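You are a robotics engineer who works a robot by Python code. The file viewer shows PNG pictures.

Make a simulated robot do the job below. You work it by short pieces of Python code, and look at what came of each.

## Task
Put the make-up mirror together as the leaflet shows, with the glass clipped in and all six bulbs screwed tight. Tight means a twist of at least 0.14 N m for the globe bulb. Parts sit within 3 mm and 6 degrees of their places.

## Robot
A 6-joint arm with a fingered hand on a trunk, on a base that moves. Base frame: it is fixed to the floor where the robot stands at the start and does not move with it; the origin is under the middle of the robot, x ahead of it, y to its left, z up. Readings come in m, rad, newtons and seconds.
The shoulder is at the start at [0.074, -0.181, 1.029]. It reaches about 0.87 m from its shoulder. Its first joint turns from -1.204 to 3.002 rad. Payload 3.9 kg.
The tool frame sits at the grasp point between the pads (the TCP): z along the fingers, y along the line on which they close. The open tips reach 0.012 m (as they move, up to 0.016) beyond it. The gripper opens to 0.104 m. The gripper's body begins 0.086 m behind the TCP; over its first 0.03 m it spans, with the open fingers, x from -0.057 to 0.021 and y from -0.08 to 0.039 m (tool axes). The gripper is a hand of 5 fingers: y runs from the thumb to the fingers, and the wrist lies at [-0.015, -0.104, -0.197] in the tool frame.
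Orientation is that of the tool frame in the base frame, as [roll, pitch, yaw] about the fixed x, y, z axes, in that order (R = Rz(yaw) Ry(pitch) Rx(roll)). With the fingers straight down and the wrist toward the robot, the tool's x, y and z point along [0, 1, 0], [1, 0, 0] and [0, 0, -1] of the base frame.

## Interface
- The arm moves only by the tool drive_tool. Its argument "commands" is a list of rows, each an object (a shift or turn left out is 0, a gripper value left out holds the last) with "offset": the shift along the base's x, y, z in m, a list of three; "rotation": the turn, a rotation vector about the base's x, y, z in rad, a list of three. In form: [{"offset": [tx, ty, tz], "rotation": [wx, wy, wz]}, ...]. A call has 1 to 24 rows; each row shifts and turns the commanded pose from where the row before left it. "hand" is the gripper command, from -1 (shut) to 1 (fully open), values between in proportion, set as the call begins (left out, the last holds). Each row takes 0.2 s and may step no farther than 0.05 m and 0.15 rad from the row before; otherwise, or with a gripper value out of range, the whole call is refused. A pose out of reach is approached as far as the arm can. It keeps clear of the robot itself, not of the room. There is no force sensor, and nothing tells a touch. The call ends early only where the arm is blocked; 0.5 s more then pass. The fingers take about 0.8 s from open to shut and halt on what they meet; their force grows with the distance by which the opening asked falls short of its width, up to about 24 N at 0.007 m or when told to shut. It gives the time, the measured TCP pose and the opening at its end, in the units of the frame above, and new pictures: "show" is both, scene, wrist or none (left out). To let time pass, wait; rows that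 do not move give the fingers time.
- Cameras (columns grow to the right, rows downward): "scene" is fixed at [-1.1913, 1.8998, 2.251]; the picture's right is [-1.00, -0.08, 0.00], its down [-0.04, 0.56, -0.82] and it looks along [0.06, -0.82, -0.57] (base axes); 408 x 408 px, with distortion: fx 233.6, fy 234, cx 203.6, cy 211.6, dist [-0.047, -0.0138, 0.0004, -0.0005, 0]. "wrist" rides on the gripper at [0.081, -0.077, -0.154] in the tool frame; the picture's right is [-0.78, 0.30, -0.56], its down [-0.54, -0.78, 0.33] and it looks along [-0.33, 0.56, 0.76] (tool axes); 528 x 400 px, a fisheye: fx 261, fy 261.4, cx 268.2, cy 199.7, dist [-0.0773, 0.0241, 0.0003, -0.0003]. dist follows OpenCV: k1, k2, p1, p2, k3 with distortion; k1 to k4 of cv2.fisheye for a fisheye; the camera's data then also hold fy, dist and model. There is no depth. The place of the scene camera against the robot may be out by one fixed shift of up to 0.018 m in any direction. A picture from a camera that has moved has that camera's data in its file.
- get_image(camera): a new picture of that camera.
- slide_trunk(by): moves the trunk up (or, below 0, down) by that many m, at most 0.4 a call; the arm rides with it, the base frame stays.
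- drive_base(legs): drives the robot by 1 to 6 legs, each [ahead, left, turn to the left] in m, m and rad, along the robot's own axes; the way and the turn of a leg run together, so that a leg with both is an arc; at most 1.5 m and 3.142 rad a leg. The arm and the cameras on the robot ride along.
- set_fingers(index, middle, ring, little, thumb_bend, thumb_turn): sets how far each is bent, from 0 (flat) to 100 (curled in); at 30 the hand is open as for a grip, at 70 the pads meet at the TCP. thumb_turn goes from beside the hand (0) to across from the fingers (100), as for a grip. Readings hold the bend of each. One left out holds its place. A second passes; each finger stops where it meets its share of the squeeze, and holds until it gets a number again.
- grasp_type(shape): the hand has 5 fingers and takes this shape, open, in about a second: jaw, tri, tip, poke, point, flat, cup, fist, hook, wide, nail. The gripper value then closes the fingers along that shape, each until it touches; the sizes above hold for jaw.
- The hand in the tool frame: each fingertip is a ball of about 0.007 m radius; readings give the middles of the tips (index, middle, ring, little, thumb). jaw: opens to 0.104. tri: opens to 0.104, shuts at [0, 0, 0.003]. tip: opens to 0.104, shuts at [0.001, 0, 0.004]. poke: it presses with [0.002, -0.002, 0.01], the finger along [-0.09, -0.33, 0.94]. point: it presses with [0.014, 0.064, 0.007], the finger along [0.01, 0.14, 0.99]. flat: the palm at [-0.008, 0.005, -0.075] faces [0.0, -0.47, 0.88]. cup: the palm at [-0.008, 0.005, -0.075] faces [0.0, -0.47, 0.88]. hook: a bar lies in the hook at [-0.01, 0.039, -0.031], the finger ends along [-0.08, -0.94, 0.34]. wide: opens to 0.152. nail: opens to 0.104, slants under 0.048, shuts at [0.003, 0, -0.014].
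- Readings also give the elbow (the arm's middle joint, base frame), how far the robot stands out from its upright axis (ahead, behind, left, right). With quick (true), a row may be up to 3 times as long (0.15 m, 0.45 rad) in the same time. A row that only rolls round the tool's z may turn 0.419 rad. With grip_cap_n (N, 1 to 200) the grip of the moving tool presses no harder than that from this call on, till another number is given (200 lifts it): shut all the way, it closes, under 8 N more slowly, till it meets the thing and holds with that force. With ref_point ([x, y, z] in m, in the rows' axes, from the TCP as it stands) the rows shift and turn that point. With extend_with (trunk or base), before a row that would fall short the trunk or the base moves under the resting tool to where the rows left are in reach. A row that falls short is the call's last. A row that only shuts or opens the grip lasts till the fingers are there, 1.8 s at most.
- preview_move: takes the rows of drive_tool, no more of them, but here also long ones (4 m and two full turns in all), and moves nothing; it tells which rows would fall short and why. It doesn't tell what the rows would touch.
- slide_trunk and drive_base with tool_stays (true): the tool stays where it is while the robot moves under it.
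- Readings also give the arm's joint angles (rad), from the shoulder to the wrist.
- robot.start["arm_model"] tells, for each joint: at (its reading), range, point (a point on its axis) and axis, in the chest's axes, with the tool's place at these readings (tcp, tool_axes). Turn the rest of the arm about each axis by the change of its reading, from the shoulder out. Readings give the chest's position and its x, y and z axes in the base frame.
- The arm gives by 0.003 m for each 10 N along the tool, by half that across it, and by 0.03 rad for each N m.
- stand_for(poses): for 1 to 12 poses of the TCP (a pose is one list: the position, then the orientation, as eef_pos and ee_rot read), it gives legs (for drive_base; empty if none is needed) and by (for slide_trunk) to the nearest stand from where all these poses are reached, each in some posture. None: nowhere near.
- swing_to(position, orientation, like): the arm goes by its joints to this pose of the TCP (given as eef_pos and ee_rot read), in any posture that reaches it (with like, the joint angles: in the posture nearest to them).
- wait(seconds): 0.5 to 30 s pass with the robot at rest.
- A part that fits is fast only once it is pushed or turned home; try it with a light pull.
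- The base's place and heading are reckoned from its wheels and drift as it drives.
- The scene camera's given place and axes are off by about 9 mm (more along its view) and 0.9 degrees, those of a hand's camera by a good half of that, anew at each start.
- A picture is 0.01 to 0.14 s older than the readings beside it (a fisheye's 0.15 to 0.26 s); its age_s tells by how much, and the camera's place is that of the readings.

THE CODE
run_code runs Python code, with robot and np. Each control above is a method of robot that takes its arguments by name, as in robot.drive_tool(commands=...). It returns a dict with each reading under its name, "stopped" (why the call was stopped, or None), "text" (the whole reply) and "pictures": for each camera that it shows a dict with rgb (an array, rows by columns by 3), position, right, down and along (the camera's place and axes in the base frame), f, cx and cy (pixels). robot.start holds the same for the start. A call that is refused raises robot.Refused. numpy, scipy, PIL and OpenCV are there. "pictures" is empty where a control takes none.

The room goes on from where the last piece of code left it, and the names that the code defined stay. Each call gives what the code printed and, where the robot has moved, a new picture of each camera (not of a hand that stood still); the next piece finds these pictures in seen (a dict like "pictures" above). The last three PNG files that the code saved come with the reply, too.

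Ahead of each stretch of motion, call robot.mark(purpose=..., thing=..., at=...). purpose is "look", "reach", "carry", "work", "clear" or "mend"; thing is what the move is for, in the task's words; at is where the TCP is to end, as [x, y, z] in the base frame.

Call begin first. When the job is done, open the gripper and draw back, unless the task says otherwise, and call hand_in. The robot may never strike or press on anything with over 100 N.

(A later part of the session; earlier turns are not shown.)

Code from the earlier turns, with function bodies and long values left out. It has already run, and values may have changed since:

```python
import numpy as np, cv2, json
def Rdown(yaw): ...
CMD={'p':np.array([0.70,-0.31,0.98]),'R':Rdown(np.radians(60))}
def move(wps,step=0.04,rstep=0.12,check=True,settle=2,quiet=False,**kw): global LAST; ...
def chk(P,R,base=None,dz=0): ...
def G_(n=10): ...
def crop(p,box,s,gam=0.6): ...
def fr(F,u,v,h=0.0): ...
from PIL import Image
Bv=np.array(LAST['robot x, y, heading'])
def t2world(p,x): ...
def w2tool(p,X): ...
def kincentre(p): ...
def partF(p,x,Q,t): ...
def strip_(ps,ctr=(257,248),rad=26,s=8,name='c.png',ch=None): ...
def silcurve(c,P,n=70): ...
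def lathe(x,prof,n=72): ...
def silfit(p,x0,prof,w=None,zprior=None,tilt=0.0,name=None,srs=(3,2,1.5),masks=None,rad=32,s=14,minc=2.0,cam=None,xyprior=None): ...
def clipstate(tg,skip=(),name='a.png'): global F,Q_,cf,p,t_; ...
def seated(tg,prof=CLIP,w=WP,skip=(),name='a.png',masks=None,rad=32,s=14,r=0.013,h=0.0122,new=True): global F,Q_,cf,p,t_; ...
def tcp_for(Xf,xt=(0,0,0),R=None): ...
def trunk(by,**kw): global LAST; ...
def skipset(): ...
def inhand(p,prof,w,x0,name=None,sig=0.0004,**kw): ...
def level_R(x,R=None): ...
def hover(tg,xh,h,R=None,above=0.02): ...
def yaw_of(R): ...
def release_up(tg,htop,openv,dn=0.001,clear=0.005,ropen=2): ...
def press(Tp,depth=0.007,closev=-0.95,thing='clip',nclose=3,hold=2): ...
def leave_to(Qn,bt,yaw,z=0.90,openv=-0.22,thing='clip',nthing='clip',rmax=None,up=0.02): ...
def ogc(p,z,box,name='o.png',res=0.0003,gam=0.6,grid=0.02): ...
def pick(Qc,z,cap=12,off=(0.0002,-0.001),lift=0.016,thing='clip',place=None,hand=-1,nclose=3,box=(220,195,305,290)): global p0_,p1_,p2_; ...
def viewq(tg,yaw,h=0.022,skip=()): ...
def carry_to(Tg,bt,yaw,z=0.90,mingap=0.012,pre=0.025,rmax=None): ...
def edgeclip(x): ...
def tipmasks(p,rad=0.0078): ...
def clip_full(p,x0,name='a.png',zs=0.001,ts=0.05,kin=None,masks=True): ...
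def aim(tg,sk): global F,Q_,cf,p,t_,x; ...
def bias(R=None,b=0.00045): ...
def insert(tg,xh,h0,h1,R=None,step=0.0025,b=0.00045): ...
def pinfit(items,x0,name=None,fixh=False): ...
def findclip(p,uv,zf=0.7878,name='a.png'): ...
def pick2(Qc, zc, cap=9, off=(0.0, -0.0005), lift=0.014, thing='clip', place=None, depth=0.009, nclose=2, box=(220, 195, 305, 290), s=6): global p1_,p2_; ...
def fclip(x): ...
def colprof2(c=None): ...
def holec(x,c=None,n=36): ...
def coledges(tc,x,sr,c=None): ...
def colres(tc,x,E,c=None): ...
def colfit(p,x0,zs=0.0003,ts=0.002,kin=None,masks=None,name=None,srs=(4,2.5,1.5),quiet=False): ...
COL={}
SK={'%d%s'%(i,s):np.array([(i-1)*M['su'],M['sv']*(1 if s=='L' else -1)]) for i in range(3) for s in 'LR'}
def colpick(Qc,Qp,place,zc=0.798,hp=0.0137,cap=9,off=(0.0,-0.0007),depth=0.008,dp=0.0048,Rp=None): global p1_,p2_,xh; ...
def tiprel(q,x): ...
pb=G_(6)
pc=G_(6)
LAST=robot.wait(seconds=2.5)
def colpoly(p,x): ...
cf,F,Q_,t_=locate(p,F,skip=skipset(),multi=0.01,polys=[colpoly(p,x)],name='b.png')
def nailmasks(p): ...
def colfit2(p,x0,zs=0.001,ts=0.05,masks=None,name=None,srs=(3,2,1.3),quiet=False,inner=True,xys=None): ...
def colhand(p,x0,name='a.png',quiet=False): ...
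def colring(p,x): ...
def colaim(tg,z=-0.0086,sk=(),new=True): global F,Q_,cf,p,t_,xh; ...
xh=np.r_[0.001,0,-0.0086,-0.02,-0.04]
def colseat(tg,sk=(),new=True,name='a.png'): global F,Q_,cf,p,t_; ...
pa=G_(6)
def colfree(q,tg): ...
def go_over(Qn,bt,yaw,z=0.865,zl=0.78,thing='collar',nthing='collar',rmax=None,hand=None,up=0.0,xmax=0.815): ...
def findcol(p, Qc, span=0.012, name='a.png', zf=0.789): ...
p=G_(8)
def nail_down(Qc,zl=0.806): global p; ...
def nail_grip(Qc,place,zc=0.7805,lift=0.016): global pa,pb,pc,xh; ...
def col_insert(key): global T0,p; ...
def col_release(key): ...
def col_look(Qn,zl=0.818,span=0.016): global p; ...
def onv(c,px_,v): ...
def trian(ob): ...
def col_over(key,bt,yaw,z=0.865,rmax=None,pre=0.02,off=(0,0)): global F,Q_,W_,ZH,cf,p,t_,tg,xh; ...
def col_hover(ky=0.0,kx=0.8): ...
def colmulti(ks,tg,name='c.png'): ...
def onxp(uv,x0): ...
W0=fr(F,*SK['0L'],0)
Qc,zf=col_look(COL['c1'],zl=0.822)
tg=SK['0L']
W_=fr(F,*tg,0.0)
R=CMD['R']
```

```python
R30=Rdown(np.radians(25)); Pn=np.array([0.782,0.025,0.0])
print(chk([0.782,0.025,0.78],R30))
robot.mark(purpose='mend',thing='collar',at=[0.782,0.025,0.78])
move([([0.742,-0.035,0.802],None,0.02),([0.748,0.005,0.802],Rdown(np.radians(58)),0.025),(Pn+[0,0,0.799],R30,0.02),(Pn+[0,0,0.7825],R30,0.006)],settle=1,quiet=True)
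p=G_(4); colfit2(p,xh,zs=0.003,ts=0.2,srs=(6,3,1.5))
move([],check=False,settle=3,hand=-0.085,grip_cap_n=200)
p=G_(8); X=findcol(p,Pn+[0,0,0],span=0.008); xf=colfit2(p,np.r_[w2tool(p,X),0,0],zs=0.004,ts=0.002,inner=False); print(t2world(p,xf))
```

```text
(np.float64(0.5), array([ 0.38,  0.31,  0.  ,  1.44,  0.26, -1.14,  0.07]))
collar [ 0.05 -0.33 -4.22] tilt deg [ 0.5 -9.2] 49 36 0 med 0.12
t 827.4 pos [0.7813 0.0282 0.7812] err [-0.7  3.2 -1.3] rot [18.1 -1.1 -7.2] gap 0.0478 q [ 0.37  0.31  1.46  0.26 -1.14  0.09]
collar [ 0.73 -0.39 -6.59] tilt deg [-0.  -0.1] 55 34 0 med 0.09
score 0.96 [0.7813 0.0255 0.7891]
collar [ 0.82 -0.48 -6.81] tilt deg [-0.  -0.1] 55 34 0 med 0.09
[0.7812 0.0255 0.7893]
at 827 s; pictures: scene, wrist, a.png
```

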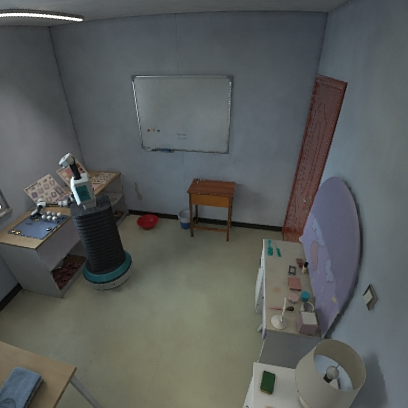

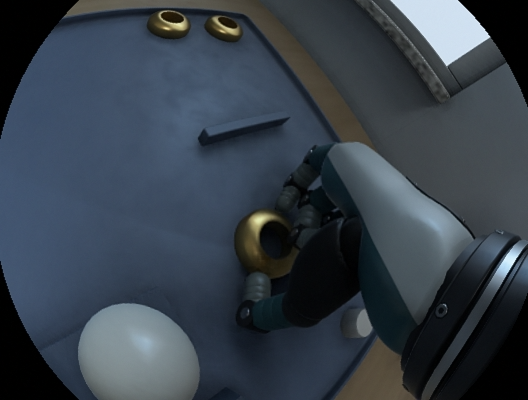

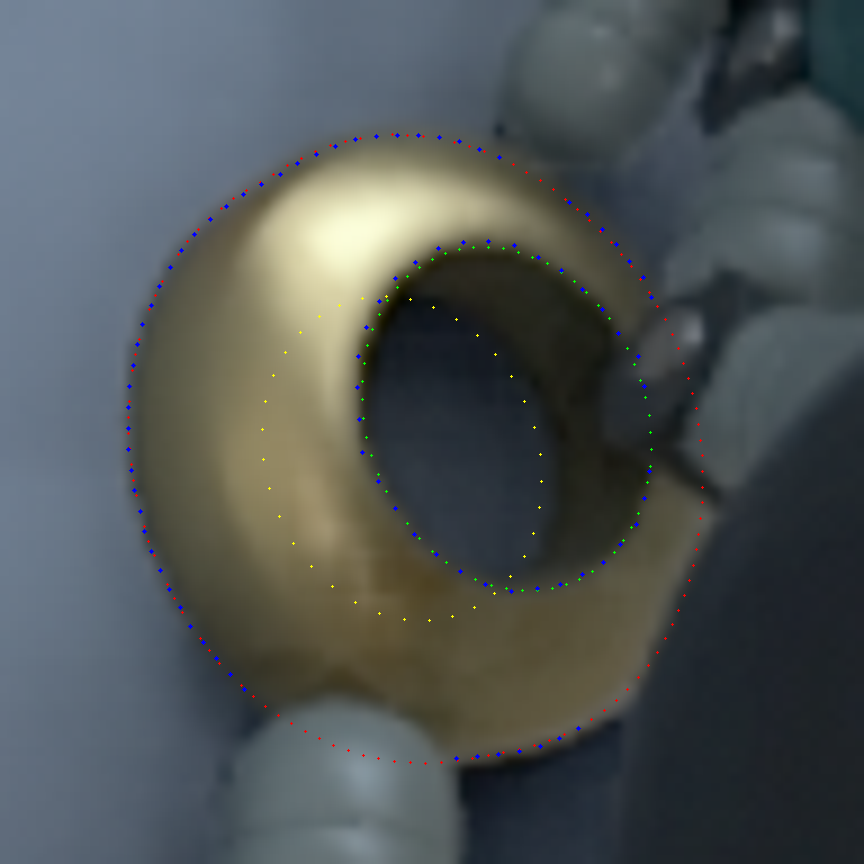

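```python
def nail_close(T,place,lift=0.016):
    global pa,pb,pc,xh
    R=CMD['R']; move([(T,R,0.004)],settle=1,quiet=True); pa=G_(2)
    move([],check=False,settle=3,hand=-1,grip_cap_n=5)
    pb=G_(2); robot.mark(purpose='carry',thing='collar',at=list(place))
    move([(T+[0,0,lift],R,0.008)],settle=2)
    pc=G_(8); xh=colfit2(pc,np.r_[0.001,0,-0.009,0,-0.04],zs=0.002,ts=0.1,name='a.png',srs=(5,3,1.5)); print(np.round(np.array(LAST['fingertips'])[[0,4]]*1000,1).tolist())
    Image.fromarray(np.hstack([np.array(crop(q,(215,180,325,320),4,0.6)) for q in (pa,pb,pc)])).save('c.png')
nail_close(np.r_[CMD['p'][:2],0.7788],W_-[0,0,0.008])
```

```text
t 829.5 pos [0.7831 0.0259 0.7772] err [ 1.1  0.9 -1.6] rot [18.1 -1.1 -7.2] gap 0.0423 q [ 0.37  0.31  1.45  0.26 -1.13  0.08]
t 830.4 pos [0.7819 0.0258 0.7945] err [-0.1  0.8 -0.3] rot [18.1 -1.1 -7.2] gap 0.0423 q [ 0.38  0.32  1.49  0.27 -1.18  0.09]
collar [ 1.29 -0.17 -9.8 ] tilt deg [-0.8 -3.4] 46 26 12 med 0.1
[[1.1, 27.8, -14.4], [1.1, -27.8, -15.0]]
at 830 s; pictures: scene, wrist, a.png, c.png
```

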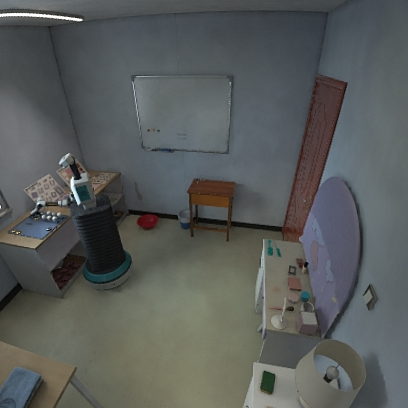

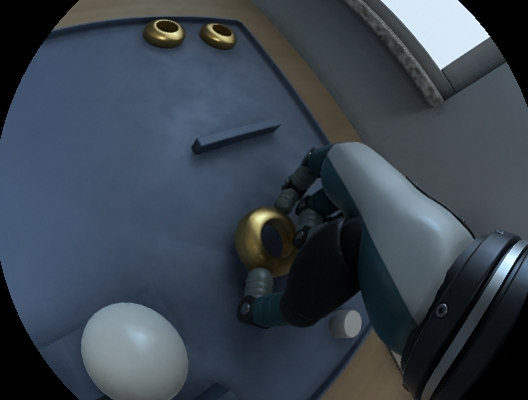

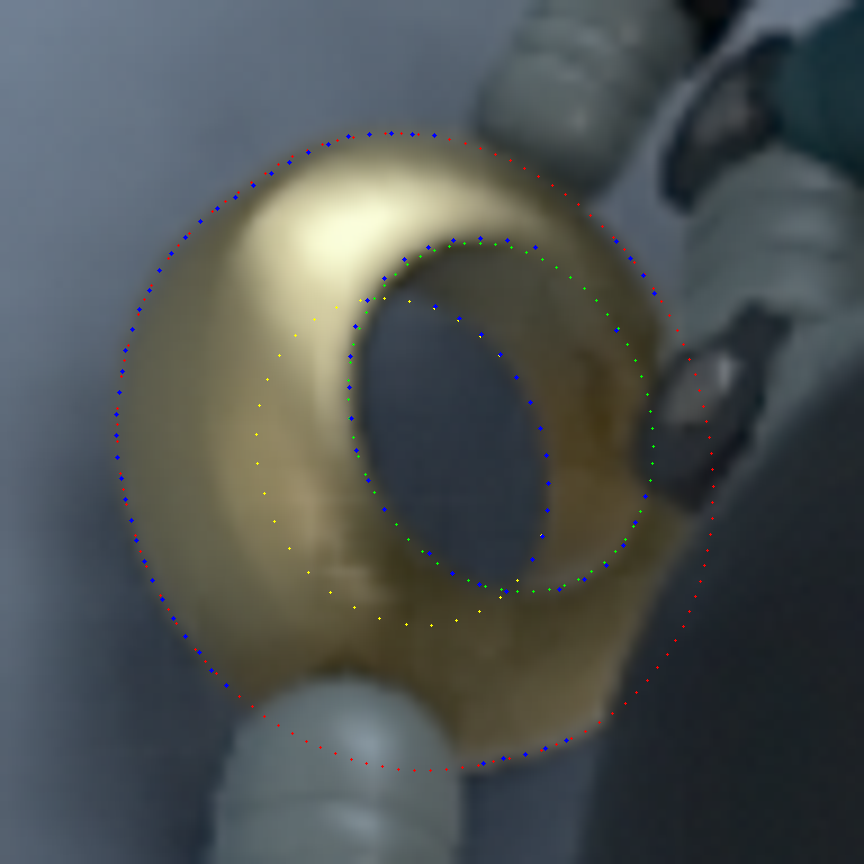

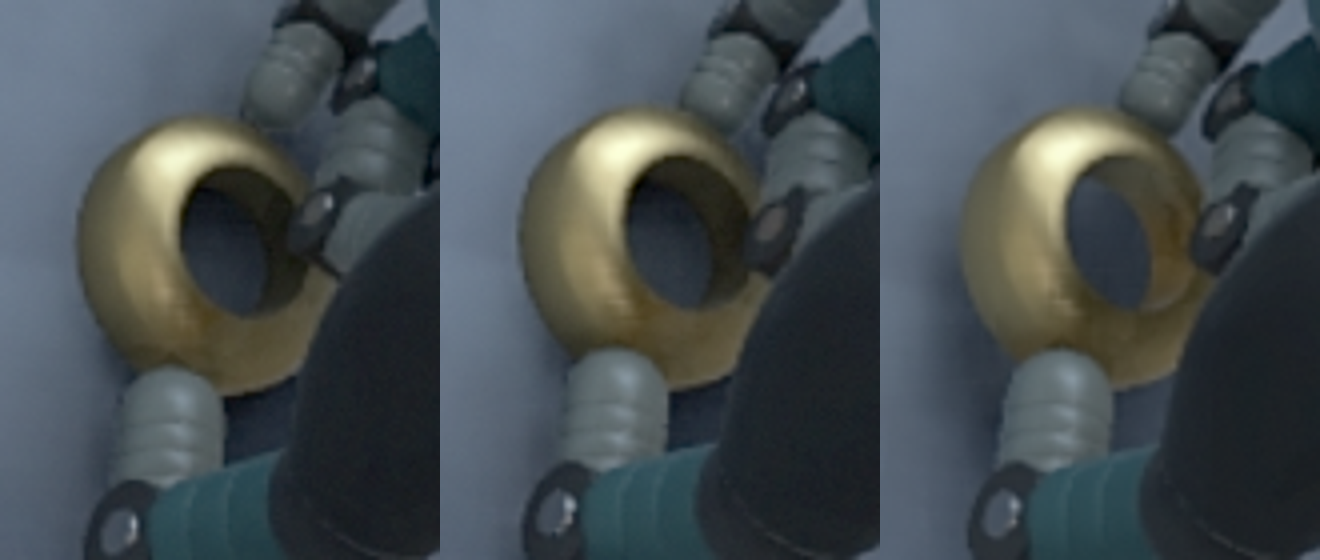

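```python
col_over('0L',(Bv[0],Bv[1],-0.08),5,z=0.888,pre=0.055)
```

```text
margins 0.3 0.38 start [0.632 0.037 0.888] x max by the leaflet 0.609
t 832.5 pos [0.6323 0.0377 0.8876] err [ 0.3  0.4 -0.4] rot [ 12.5   0.6 -12.1] gap 0.0418 q [ 0.1   0.38  2.22  0.41 -1.57  0.1 ]
t 834.5 stopped None pos [ 0.5337 -0.2551  0.8874] rot [ 3.129 -0.011  1.66 ] gap 0.0417 q [ 0.09  0.38  0.    2.22  0.41 -1.56  0.11] bend [64.0, 99.0, 100.0, 100.0, 42.0, 100.0]
base [0.1202, 0.0484, -0.071] [0.502, 0.315, 0.285, 0.373]
ridden cmd - reading [-0.5 -0.6  0.6] [-12.1  11.5   7.1] None
t 835.5 pos [ 0.5302 -0.2553  0.8441] err [ 0.7  2.6 -0.9] rot [10.8 -8.7 -8.1] gap 0.0417 q [ 0.02  0.34  2.15  0.36 -1.43  0.06]
collar [ 1.44 -0.08 -8.73] tilt deg [-2.3 -2.7] 47 32 12 med 0.09
locate med 0.18 208 253 F [ 0.6114 -0.3802  0.8072] -9.41 tilt mrad [11.6 11.9] TCP in frame [-101.2  106.8   37.8]
[-4.24 -5.4  46.5 ] 0.0417
at 836 s; pictures: scene, wrist, a.png, b.png
```

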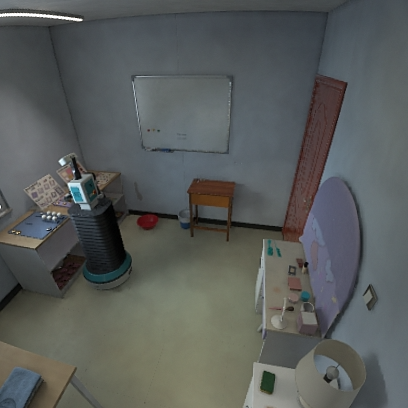

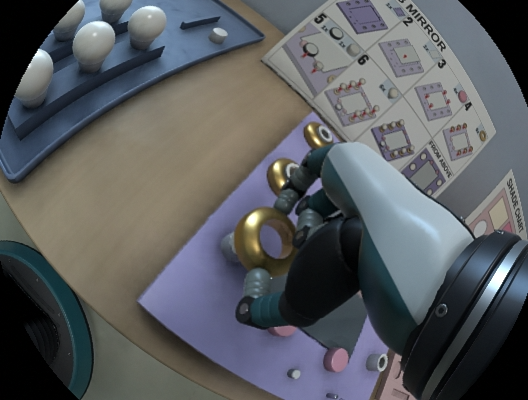

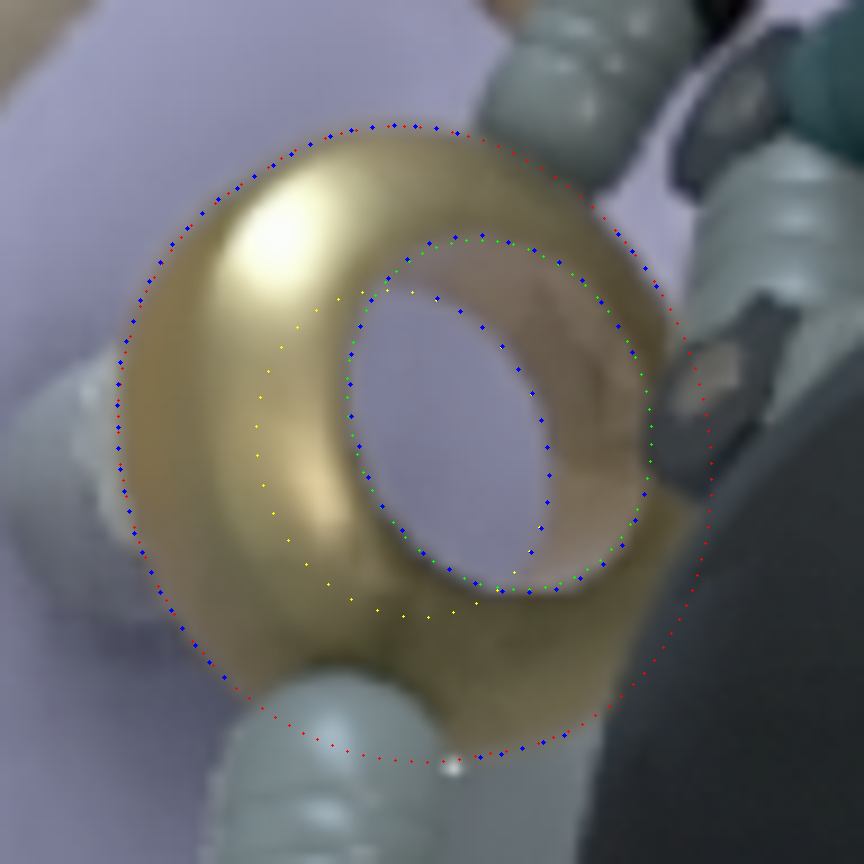

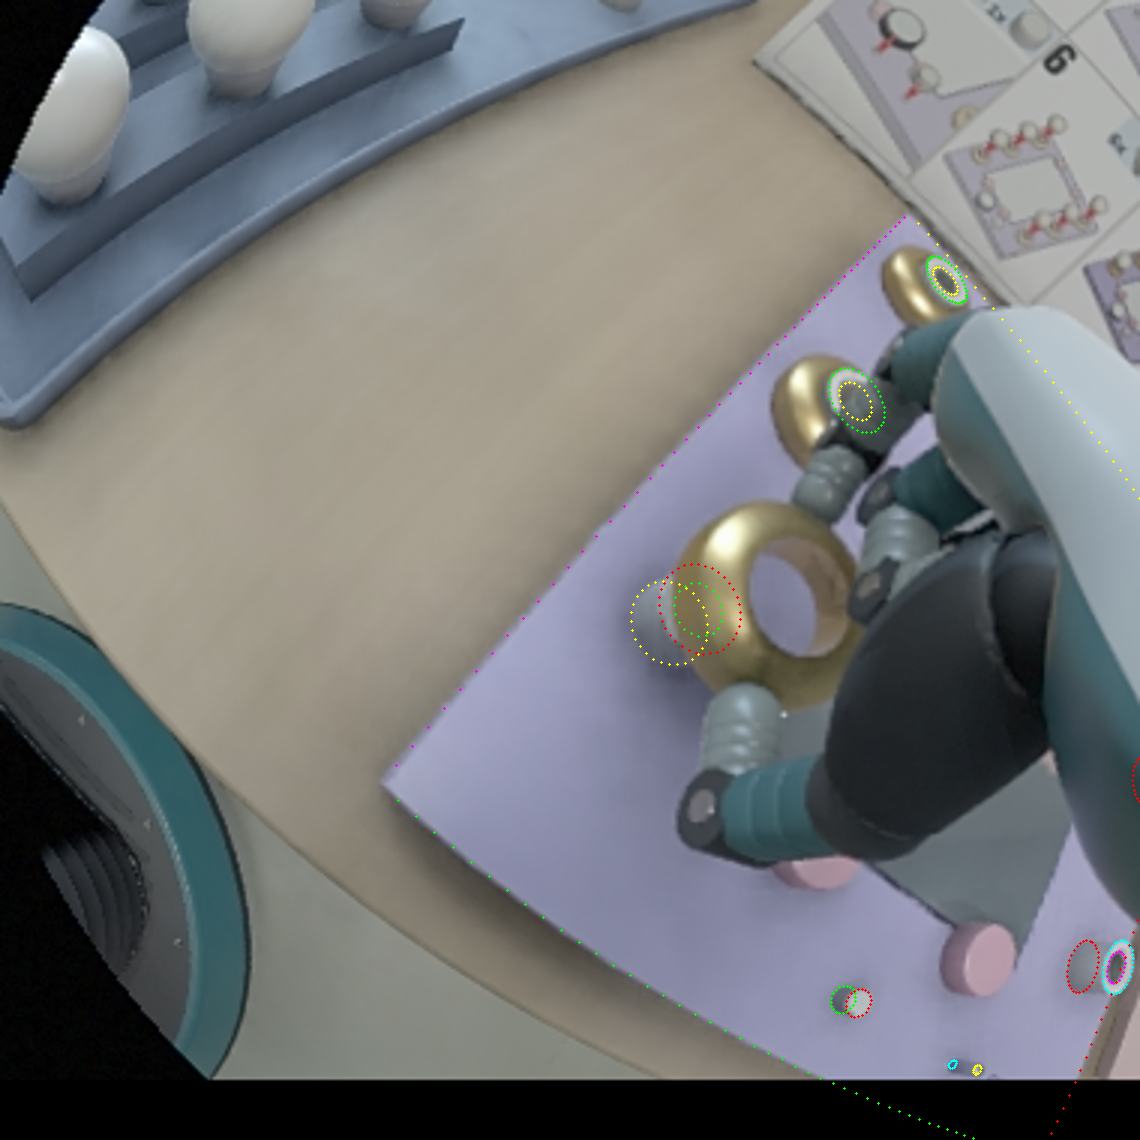

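```python
col_hover(kx=0.5)
o=col_insert('0L')
if abs(o[2]-0.010)<0.0025 and np.linalg.norm(o[:2])<0.002 and colfit2.med<0.15 and abs(xh[4]+0.04)<0.12: col_release('0L')
for k in ('c5','c6'):
    for bt in ((0.12,0.05,1.0),(0.135,0.10,0.9),(0.145,0.13,0.85),(0.145,0.13,0.92)):
        print(k,bt,[(y,float(chk(np.r_[COL[k][:2],0.778],Rdown(np.radians(y)),bt)[0]),float(chk(np.r_[COL[k][:2],0.87],Rdown(np.radians(y)),bt)[0])) for y in (-10,5,20)])
```

```text
t 836.6 pos [ 0.5344 -0.2521  0.8182] err [ 0.4  1.5 -1.7] rot [ 15.9 -11.9  -7. ] gap 0.0424 q [ 0.04  0.28  2.07  0.31 -1.41  0.  ]
collar [ 1.39 -0.09 -8.73] tilt deg [-2.8 -2.7] 48 26 12 med 0.09
locate med 0.16 164 197 F [ 0.6125 -0.3795  0.8061] -9.32 tilt mrad [10.  16.4] TCP in frame [-98.  111.3  13.8]
collar - socket [-0.75 -0.85 22.52] 0.0424
t 838.5 pos [ 0.5355 -0.2517  0.8074] err [0.8 1.6 0. ] rot [ 15.9 -11.9  -7. ] gap 0.0424 q [ 0.02  0.26  2.05  0.3  -1.38 -0.01]
collar [ 0.72  0.35 -8.72] tilt deg [-3.6 -2.8] 46 20 1 med 0.1
locate med 0.08 148 168 F [ 0.6132 -0.3797  0.806 ] -9.27 tilt mrad [ 9.3 16.1] TCP in frame [-97.9 112.1   1.3]
collar - socket [-0.1  -0.56 10.06] 0.0424
t 842.6 pos [ 0.5368 -0.2516  0.8241] err [ 2.1  1.5 -1.2] rot [ 15.9 -11.9  -7. ] gap 0.0482 q [ 0.04  0.28  2.08  0.31 -1.43  0.  ]
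locate med 0.13 178 203 F [ 0.6121 -0.3799  0.8068] -9.29 tilt mrad [10.3 16.6] TCP in frame [-97.  112.3  18.5]
if down [0.37 0.24 0.04] 0.3 if centred [0.02 0.13 1.41] 0.22
c5 (0.12, 0.05, 1.0) [(-10, 0.44, 0.54), (5, 0.56, 0.62), (20, 0.63, 0.7)]
c5 (0.135, 0.1, 0.9) [(-10, 0.52, 0.51), (5, 0.55, 0.59), (20, 0.6, 0.66)]
c5 (0.145, 0.13, 0.85) [(-10, 0.49, 0.49), (5, 0.53, 0.57), (20, 0.58, 0.64)]
c5 (0.145, 0.13, 0.92) [(-10, 0.56, 0.46), (5, 0.6, 0.55), (20, 0.66, 0.66)]
c6 (0.12, 0.05, 1.0) [(-10, -0.11, 0.33), (5, 0.11, 0.46), (20, 0.19, 0.52)]
c6 (0.135, 0.1, 0.9) [(-10, 0.19, 0.5), (5, 0.32, 0.6), (20, 0.38, 0.66)]
c6 (0.145, 0.13, 0.85) [(-10, 0.33, 0.6), (5, 0.43, 0.69), (20, 0.48, 0.74)]
c6 (0.145, 0.13, 0.92) [(-10, 0.43, 0.62), (5, 0.53, 0.7), (20, 0.57, 0.78)]
at 843 s; pictures: scene, wrist, b.png, a.png
```

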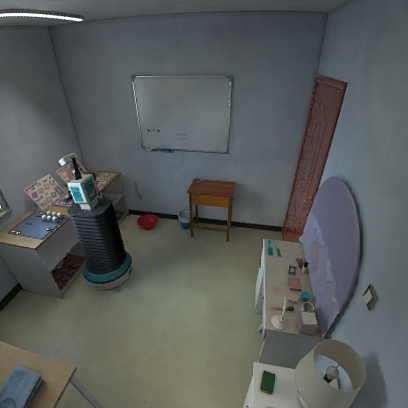

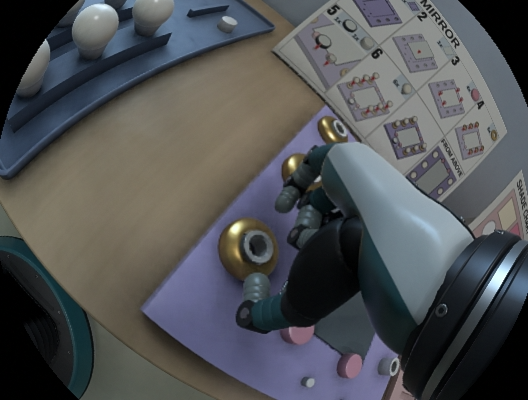

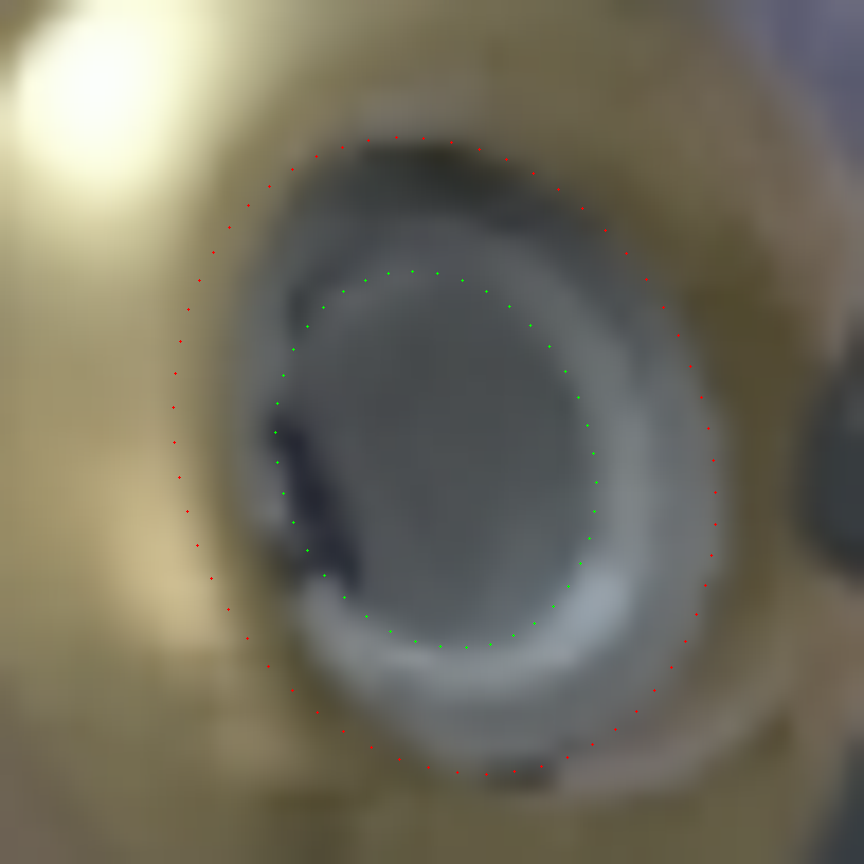

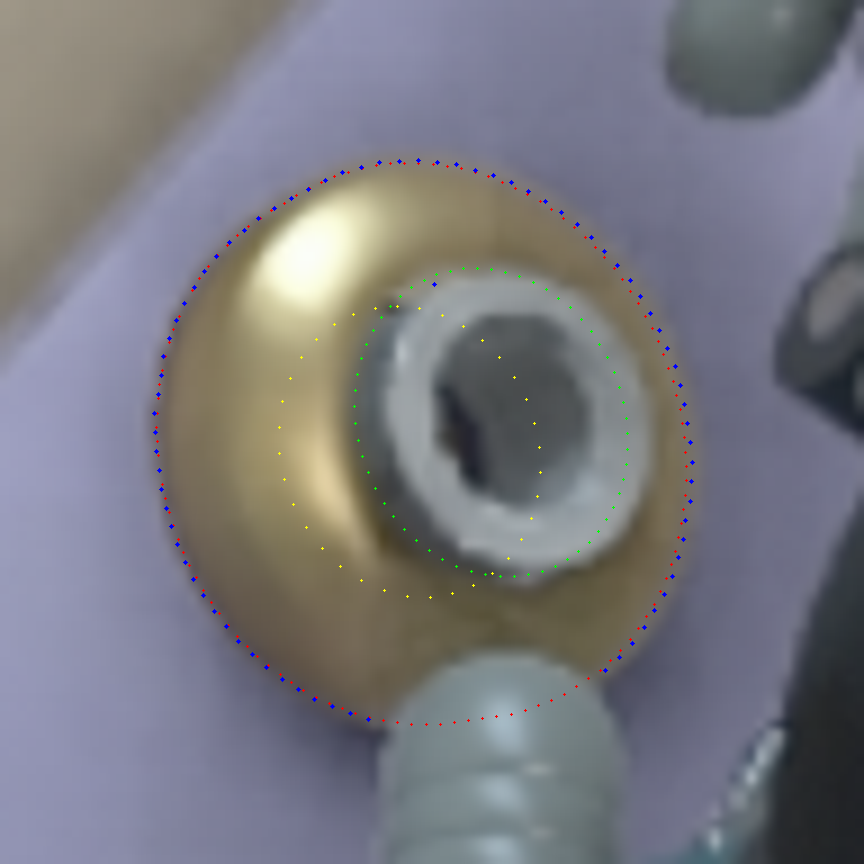

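```python
go_over(COL['c5'],(0.135,0.10,0.92),-4,z=0.875,up=0.01,rmax=0.69)
Qc,zf=col_look(COL['c5'],zl=0.82,span=0.02); COL['c6']=findcol(p,COL['c6']+np.r_[(Qc-COL['c5'])[:2],0],span=0.008,name=None); ogc(p,0.790,(0.76,0.98,0.12,0.32),'o.png',res=0.0003)
```

```text
margins 0.46 0.55 start [ 0.609 -0.439  0.875] x max by the leaflet 0.789
t 848.7 stopped None pos [0.809  0.2414 0.8723] rot [ 3.133 -0.009  1.485] gap 0.0482 q [ 0.46  0.37  0.    1.54 -0.17 -1.55  0.89] bend [60.0, 93.0, 95.0, 96.0, 38.0, 100.0]
base [0.1334, 0.1021, 0.913] [0.569, 0.308, 0.284, 0.512]
ridden cmd - reading [ 0.6 -1.8  2.7] [-8.3  9.3  9. ] None
collar [ 1.27  4.16 30.46] tilt deg [-0.1 -0.2] 80 36 0 med 0.19
score 1.0 [0.8407 0.2477 0.7895]
collar [ 1.88  3.43 28.76] tilt deg [-0.1 -0.1] 80 36 0 med 0.09
free z 0.7912 z err -2.3
collar [-9.85 73.02 30.99] tilt deg [-0. -0.] 59 18 0 med 0.08
score 0.67 [0.9085 0.2314 0.789 ]
at 851 s; pictures: scene, wrist, a.png, o.png
```

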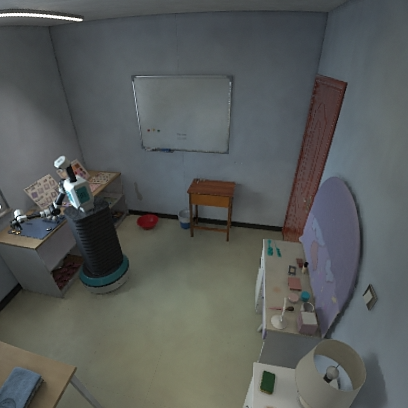

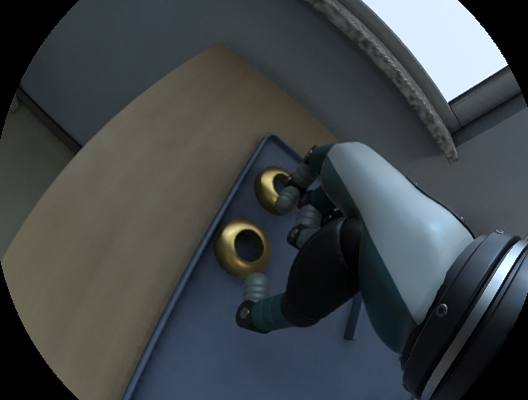

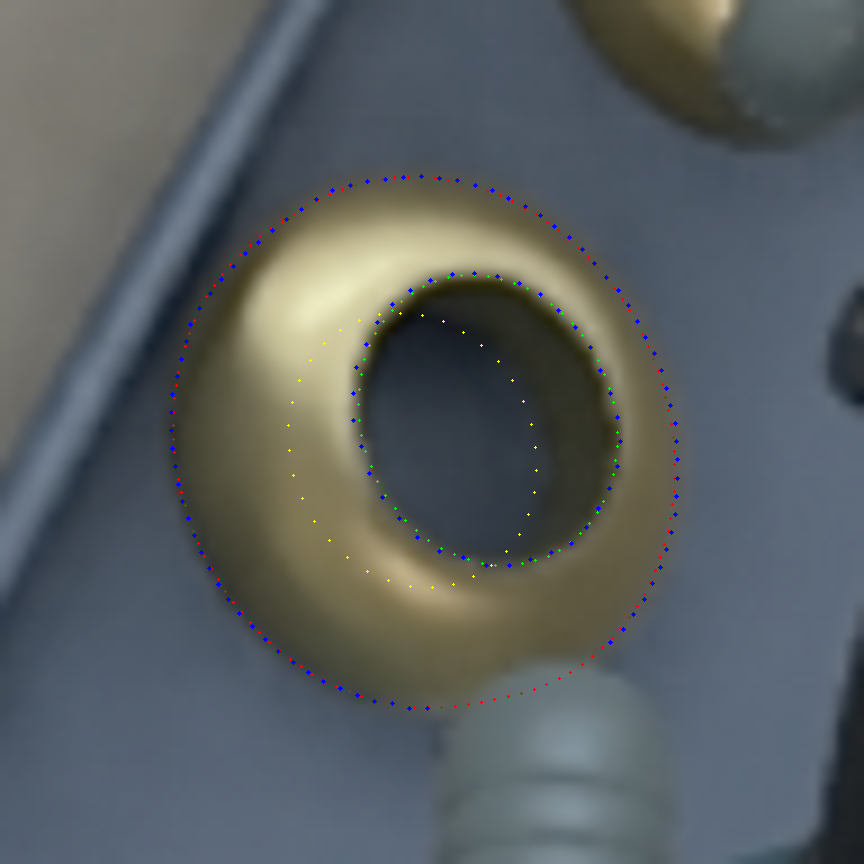

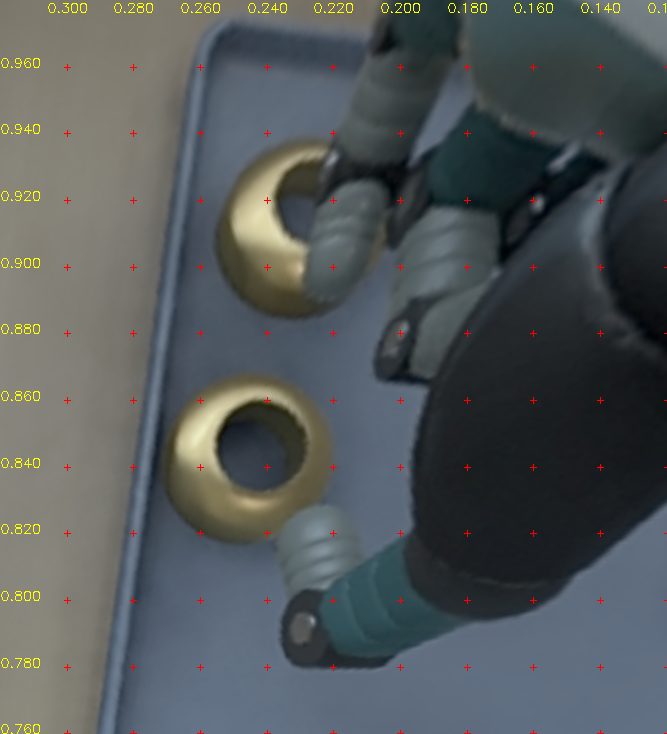

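```python
tg=SK['1R']; W_=fr(F,*tg,0.0); Qc=Qc+[-0.0004,0.0003,0]
R=CMD['R']; move([(np.r_[Qc[:2]-0.001*R[:2,0],0.803],R,0.019)],settle=0,quiet=True)
nail_grip(Qc,W_-[0,0,0.008],zc=zf-0.0107)
for k in ('1R','0R'):
  W1=fr(F,*SK[k],0)
  for th in (-0.25,-0.15,-0.05,0.05):
    bt=(Bv[0],Bv[1],th); print(k,th,[ (y,float(chk(W1-[0,0,0.008],Rdown(np.radians(y)),bt)[0]),float(chk(np.r_[W1[:2],0.87],Rdown(np.radians(y)),bt)[0])) for y in (-20,-10,0)])
```

```text
t 854.2 pos [0.8401 0.2489 0.779 ] err [-0.1  1.9 -1.5] rot [  8.3  -9.3 -11. ] gap 0.0409 q [ 0.49  0.33  1.17 -0.22 -1.22  0.96]
t 855.1 pos [0.8392 0.2492 0.7946] err [-1.   2.2 -1.9] rot [  8.3  -9.3 -11. ] gap 0.0405 q [ 0.49  0.34  1.22 -0.21 -1.27  0.94]
collar [ 2.2  -1.15 -8.13] tilt deg [ 0.3 -2.6] 49 27 12 med 0.09
[[2.1, 26.2, -13.7], [0.7, -30.0, -14.3]]
1R -0.25 [(-20, 0.56, 0.74), (-10, 0.51, 0.69), (0, 0.4, 0.61)]
1R -0.15 [(-20, 0.68, 0.75), (-10, 0.63, 0.72), (0, 0.54, 0.7)]
1R -0.05 [(-20, 0.66, 0.54), (-10, 0.63, 0.51), (0, 0.62, 0.49)]
1R 0.05 [(-20, 0.47, 0.21), (-10, 0.44, 0.18), (0, 0.43, 0.2)]
0R -0.25 [(-20, 0.75, 0.64), (-10, 0.72, 0.6), (0, 0.7, 0.57)]
0R -0.15 [(-20, 0.55, 0.3), (-10, 0.51, 0.25), (0, 0.49, 0.25)]
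0R -0.05 [(-20, 0.27, -1.0), (-10, 0.22, -1.0), (0, 0.2, -1.0)]
0R 0.05 [(-20, -1.0, -1.0), (-10, -1.0, -1.0), (0, -1.0, -1.0)]
at 855 s; pictures: scene, wrist, a.png, c.png
```

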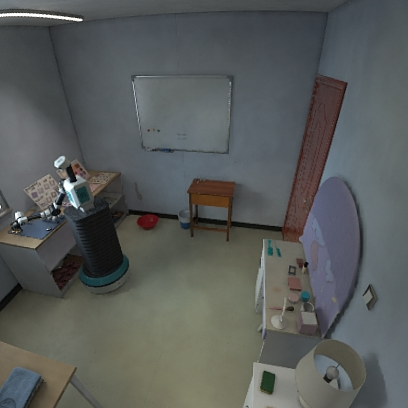

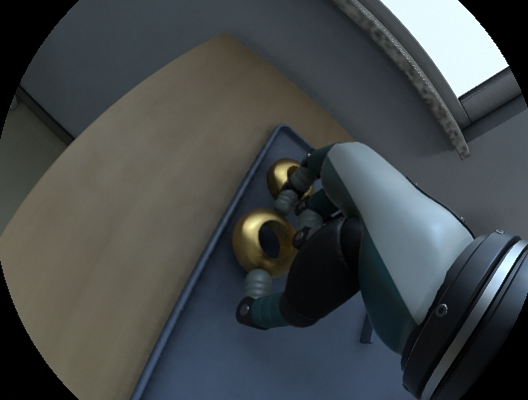

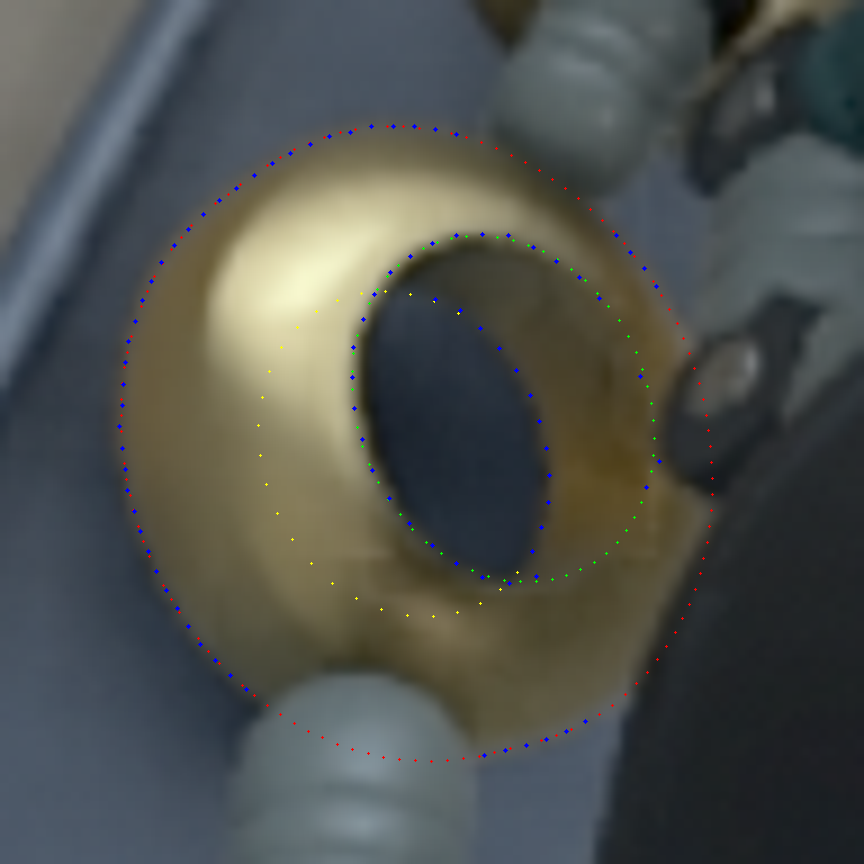

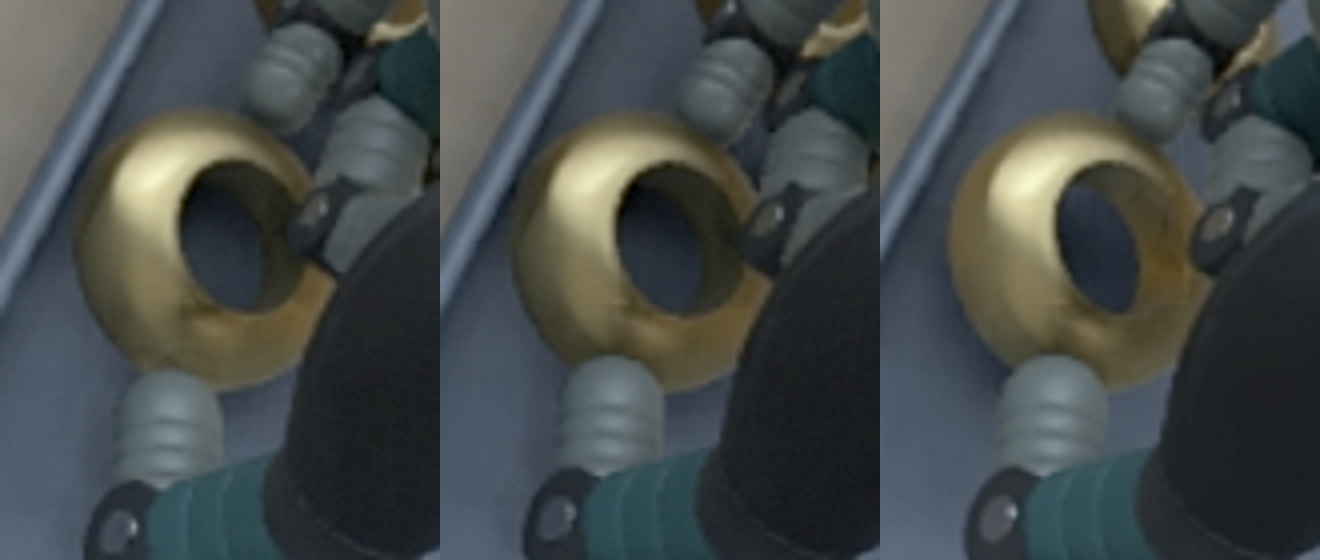

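```python
T=CMD['p'].copy(); T[2]=0.7778
robot.mark(purpose='mend',thing='collar',at=list(T))
move([(T+[0,0,0.006],None,0.012),(T,None,0.004)],settle=2)
robot.mark(purpose='carry',thing='collar',at=list(W_-[0,0,0.008]))
move([(T+[0,0,0.018],None,0.009)],settle=2)
pc=G_(8); xh=colfit2(pc,xh,zs=0.002,ts=0.1,name='a.png',srs=(5,3,1.5)); print(np.round(np.array(LAST['fingertips'])[[0,4]]*1000,1).tolist())
```

```text
t 856.4 pos [0.8402 0.2503 0.7788] err [-0.   3.3  1. ] rot [ 10.1 -11.5  -9. ] gap 0.0409 q [ 0.49  0.33  1.17 -0.22 -1.21  0.96]
t 857.3 pos [0.8393 0.25   0.7949] err [-0.9  3.  -0.9] rot [  8.3  -9.3 -11. ] gap 0.0409 q [ 0.49  0.34  1.22 -0.21 -1.27  0.94]
collar [ 2.26 -1.2  -8.24] tilt deg [ 0.6 -2.8] 47 28 12 med 0.02
[[2.3, 26.5, -12.1], [1.9, -28.6, -13.9]]
at 857 s; pictures: scene, wrist, a.png
```

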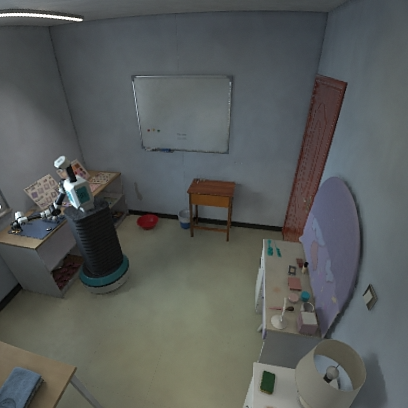

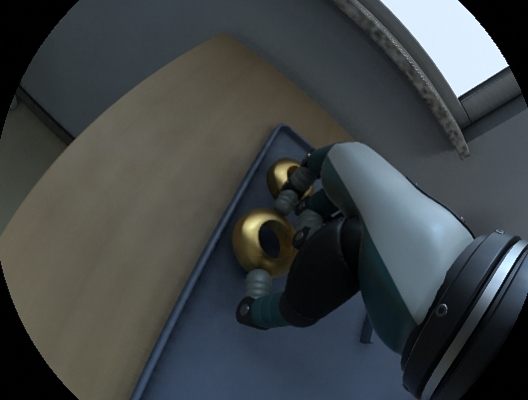

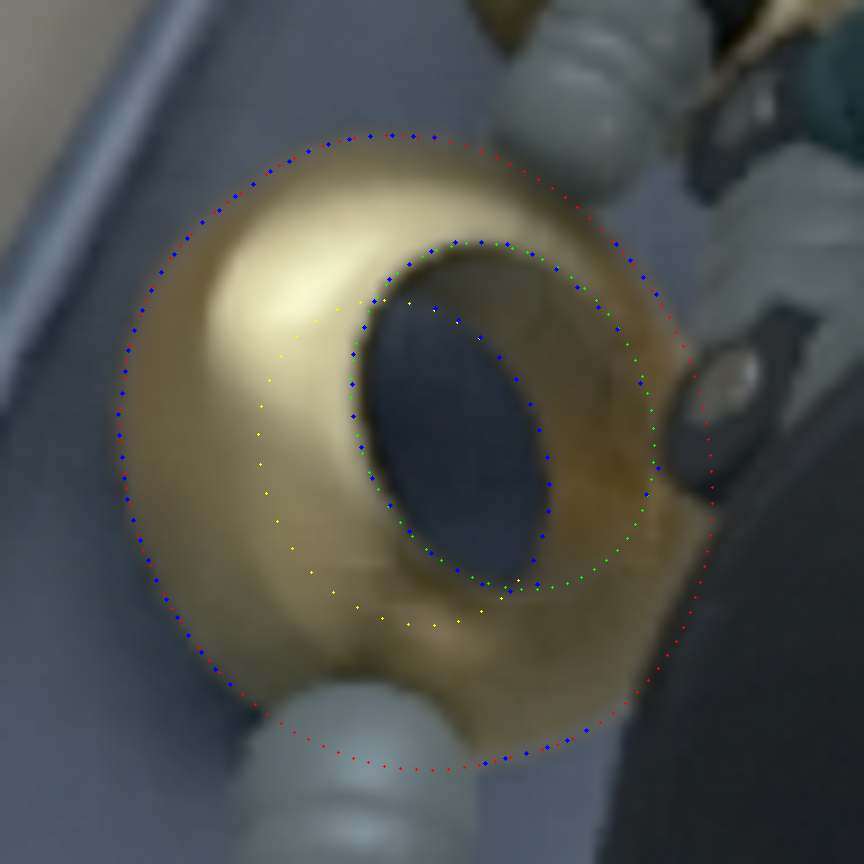

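```python
xh[2]=-0.0085
col_over('1R',(Bv[0],Bv[1],-0.13),-9,z=0.872,rmax=0.69,off=(0,0.015))
```

```text
margins 0.6 0.76 start [0.816 0.203 0.872] x max by the leaflet 0.788
t 859.8 pos [0.8149 0.2048 0.8703] err [-1.1  2.  -1.7] rot [10.9  1.4 -4.7] gap 0.0405 q [ 0.21  0.84  1.68  0.78 -1.16  0.13]
t 862.7 stopped None pos [ 0.57   -0.4356  0.8702] rot [ 3.129 -0.011  1.415] gap 0.0404 q [ 0.21  0.84  0.    1.68  0.79 -1.15  0.13] bend [65.0, 99.0, 100.0, 100.0, 41.0, 100.0]
base [0.131, 0.099, -0.118] [0.565, 0.318, 0.297, 0.543]
ridden cmd - reading [-1.7  0.8  1.8] [-9.  14.1 10.8] None
t 863.8 pos [ 0.5988 -0.4778  0.8438] err [ 2.6 -0.8 -1.2] rot [  8.5 -10.1  -8.8] gap 0.0404 q [ 0.4   0.74  1.37  0.77 -1.13 -0.1 ]
collar [ 2.03 -1.83 -7.38] tilt deg [ 4.1 -6.3] 49 36 12 med 0.11
locate med 0.13 182 215 F [ 0.6077 -0.3819  0.8074] -9.51 tilt mrad [ 5.4 14.1] TCP in frame [  4.3 -96.3  37.6]
[ 2.46 19.04 44.96] 0.0404
at 864 s; pictures: scene, wrist, a.png, b.png
```

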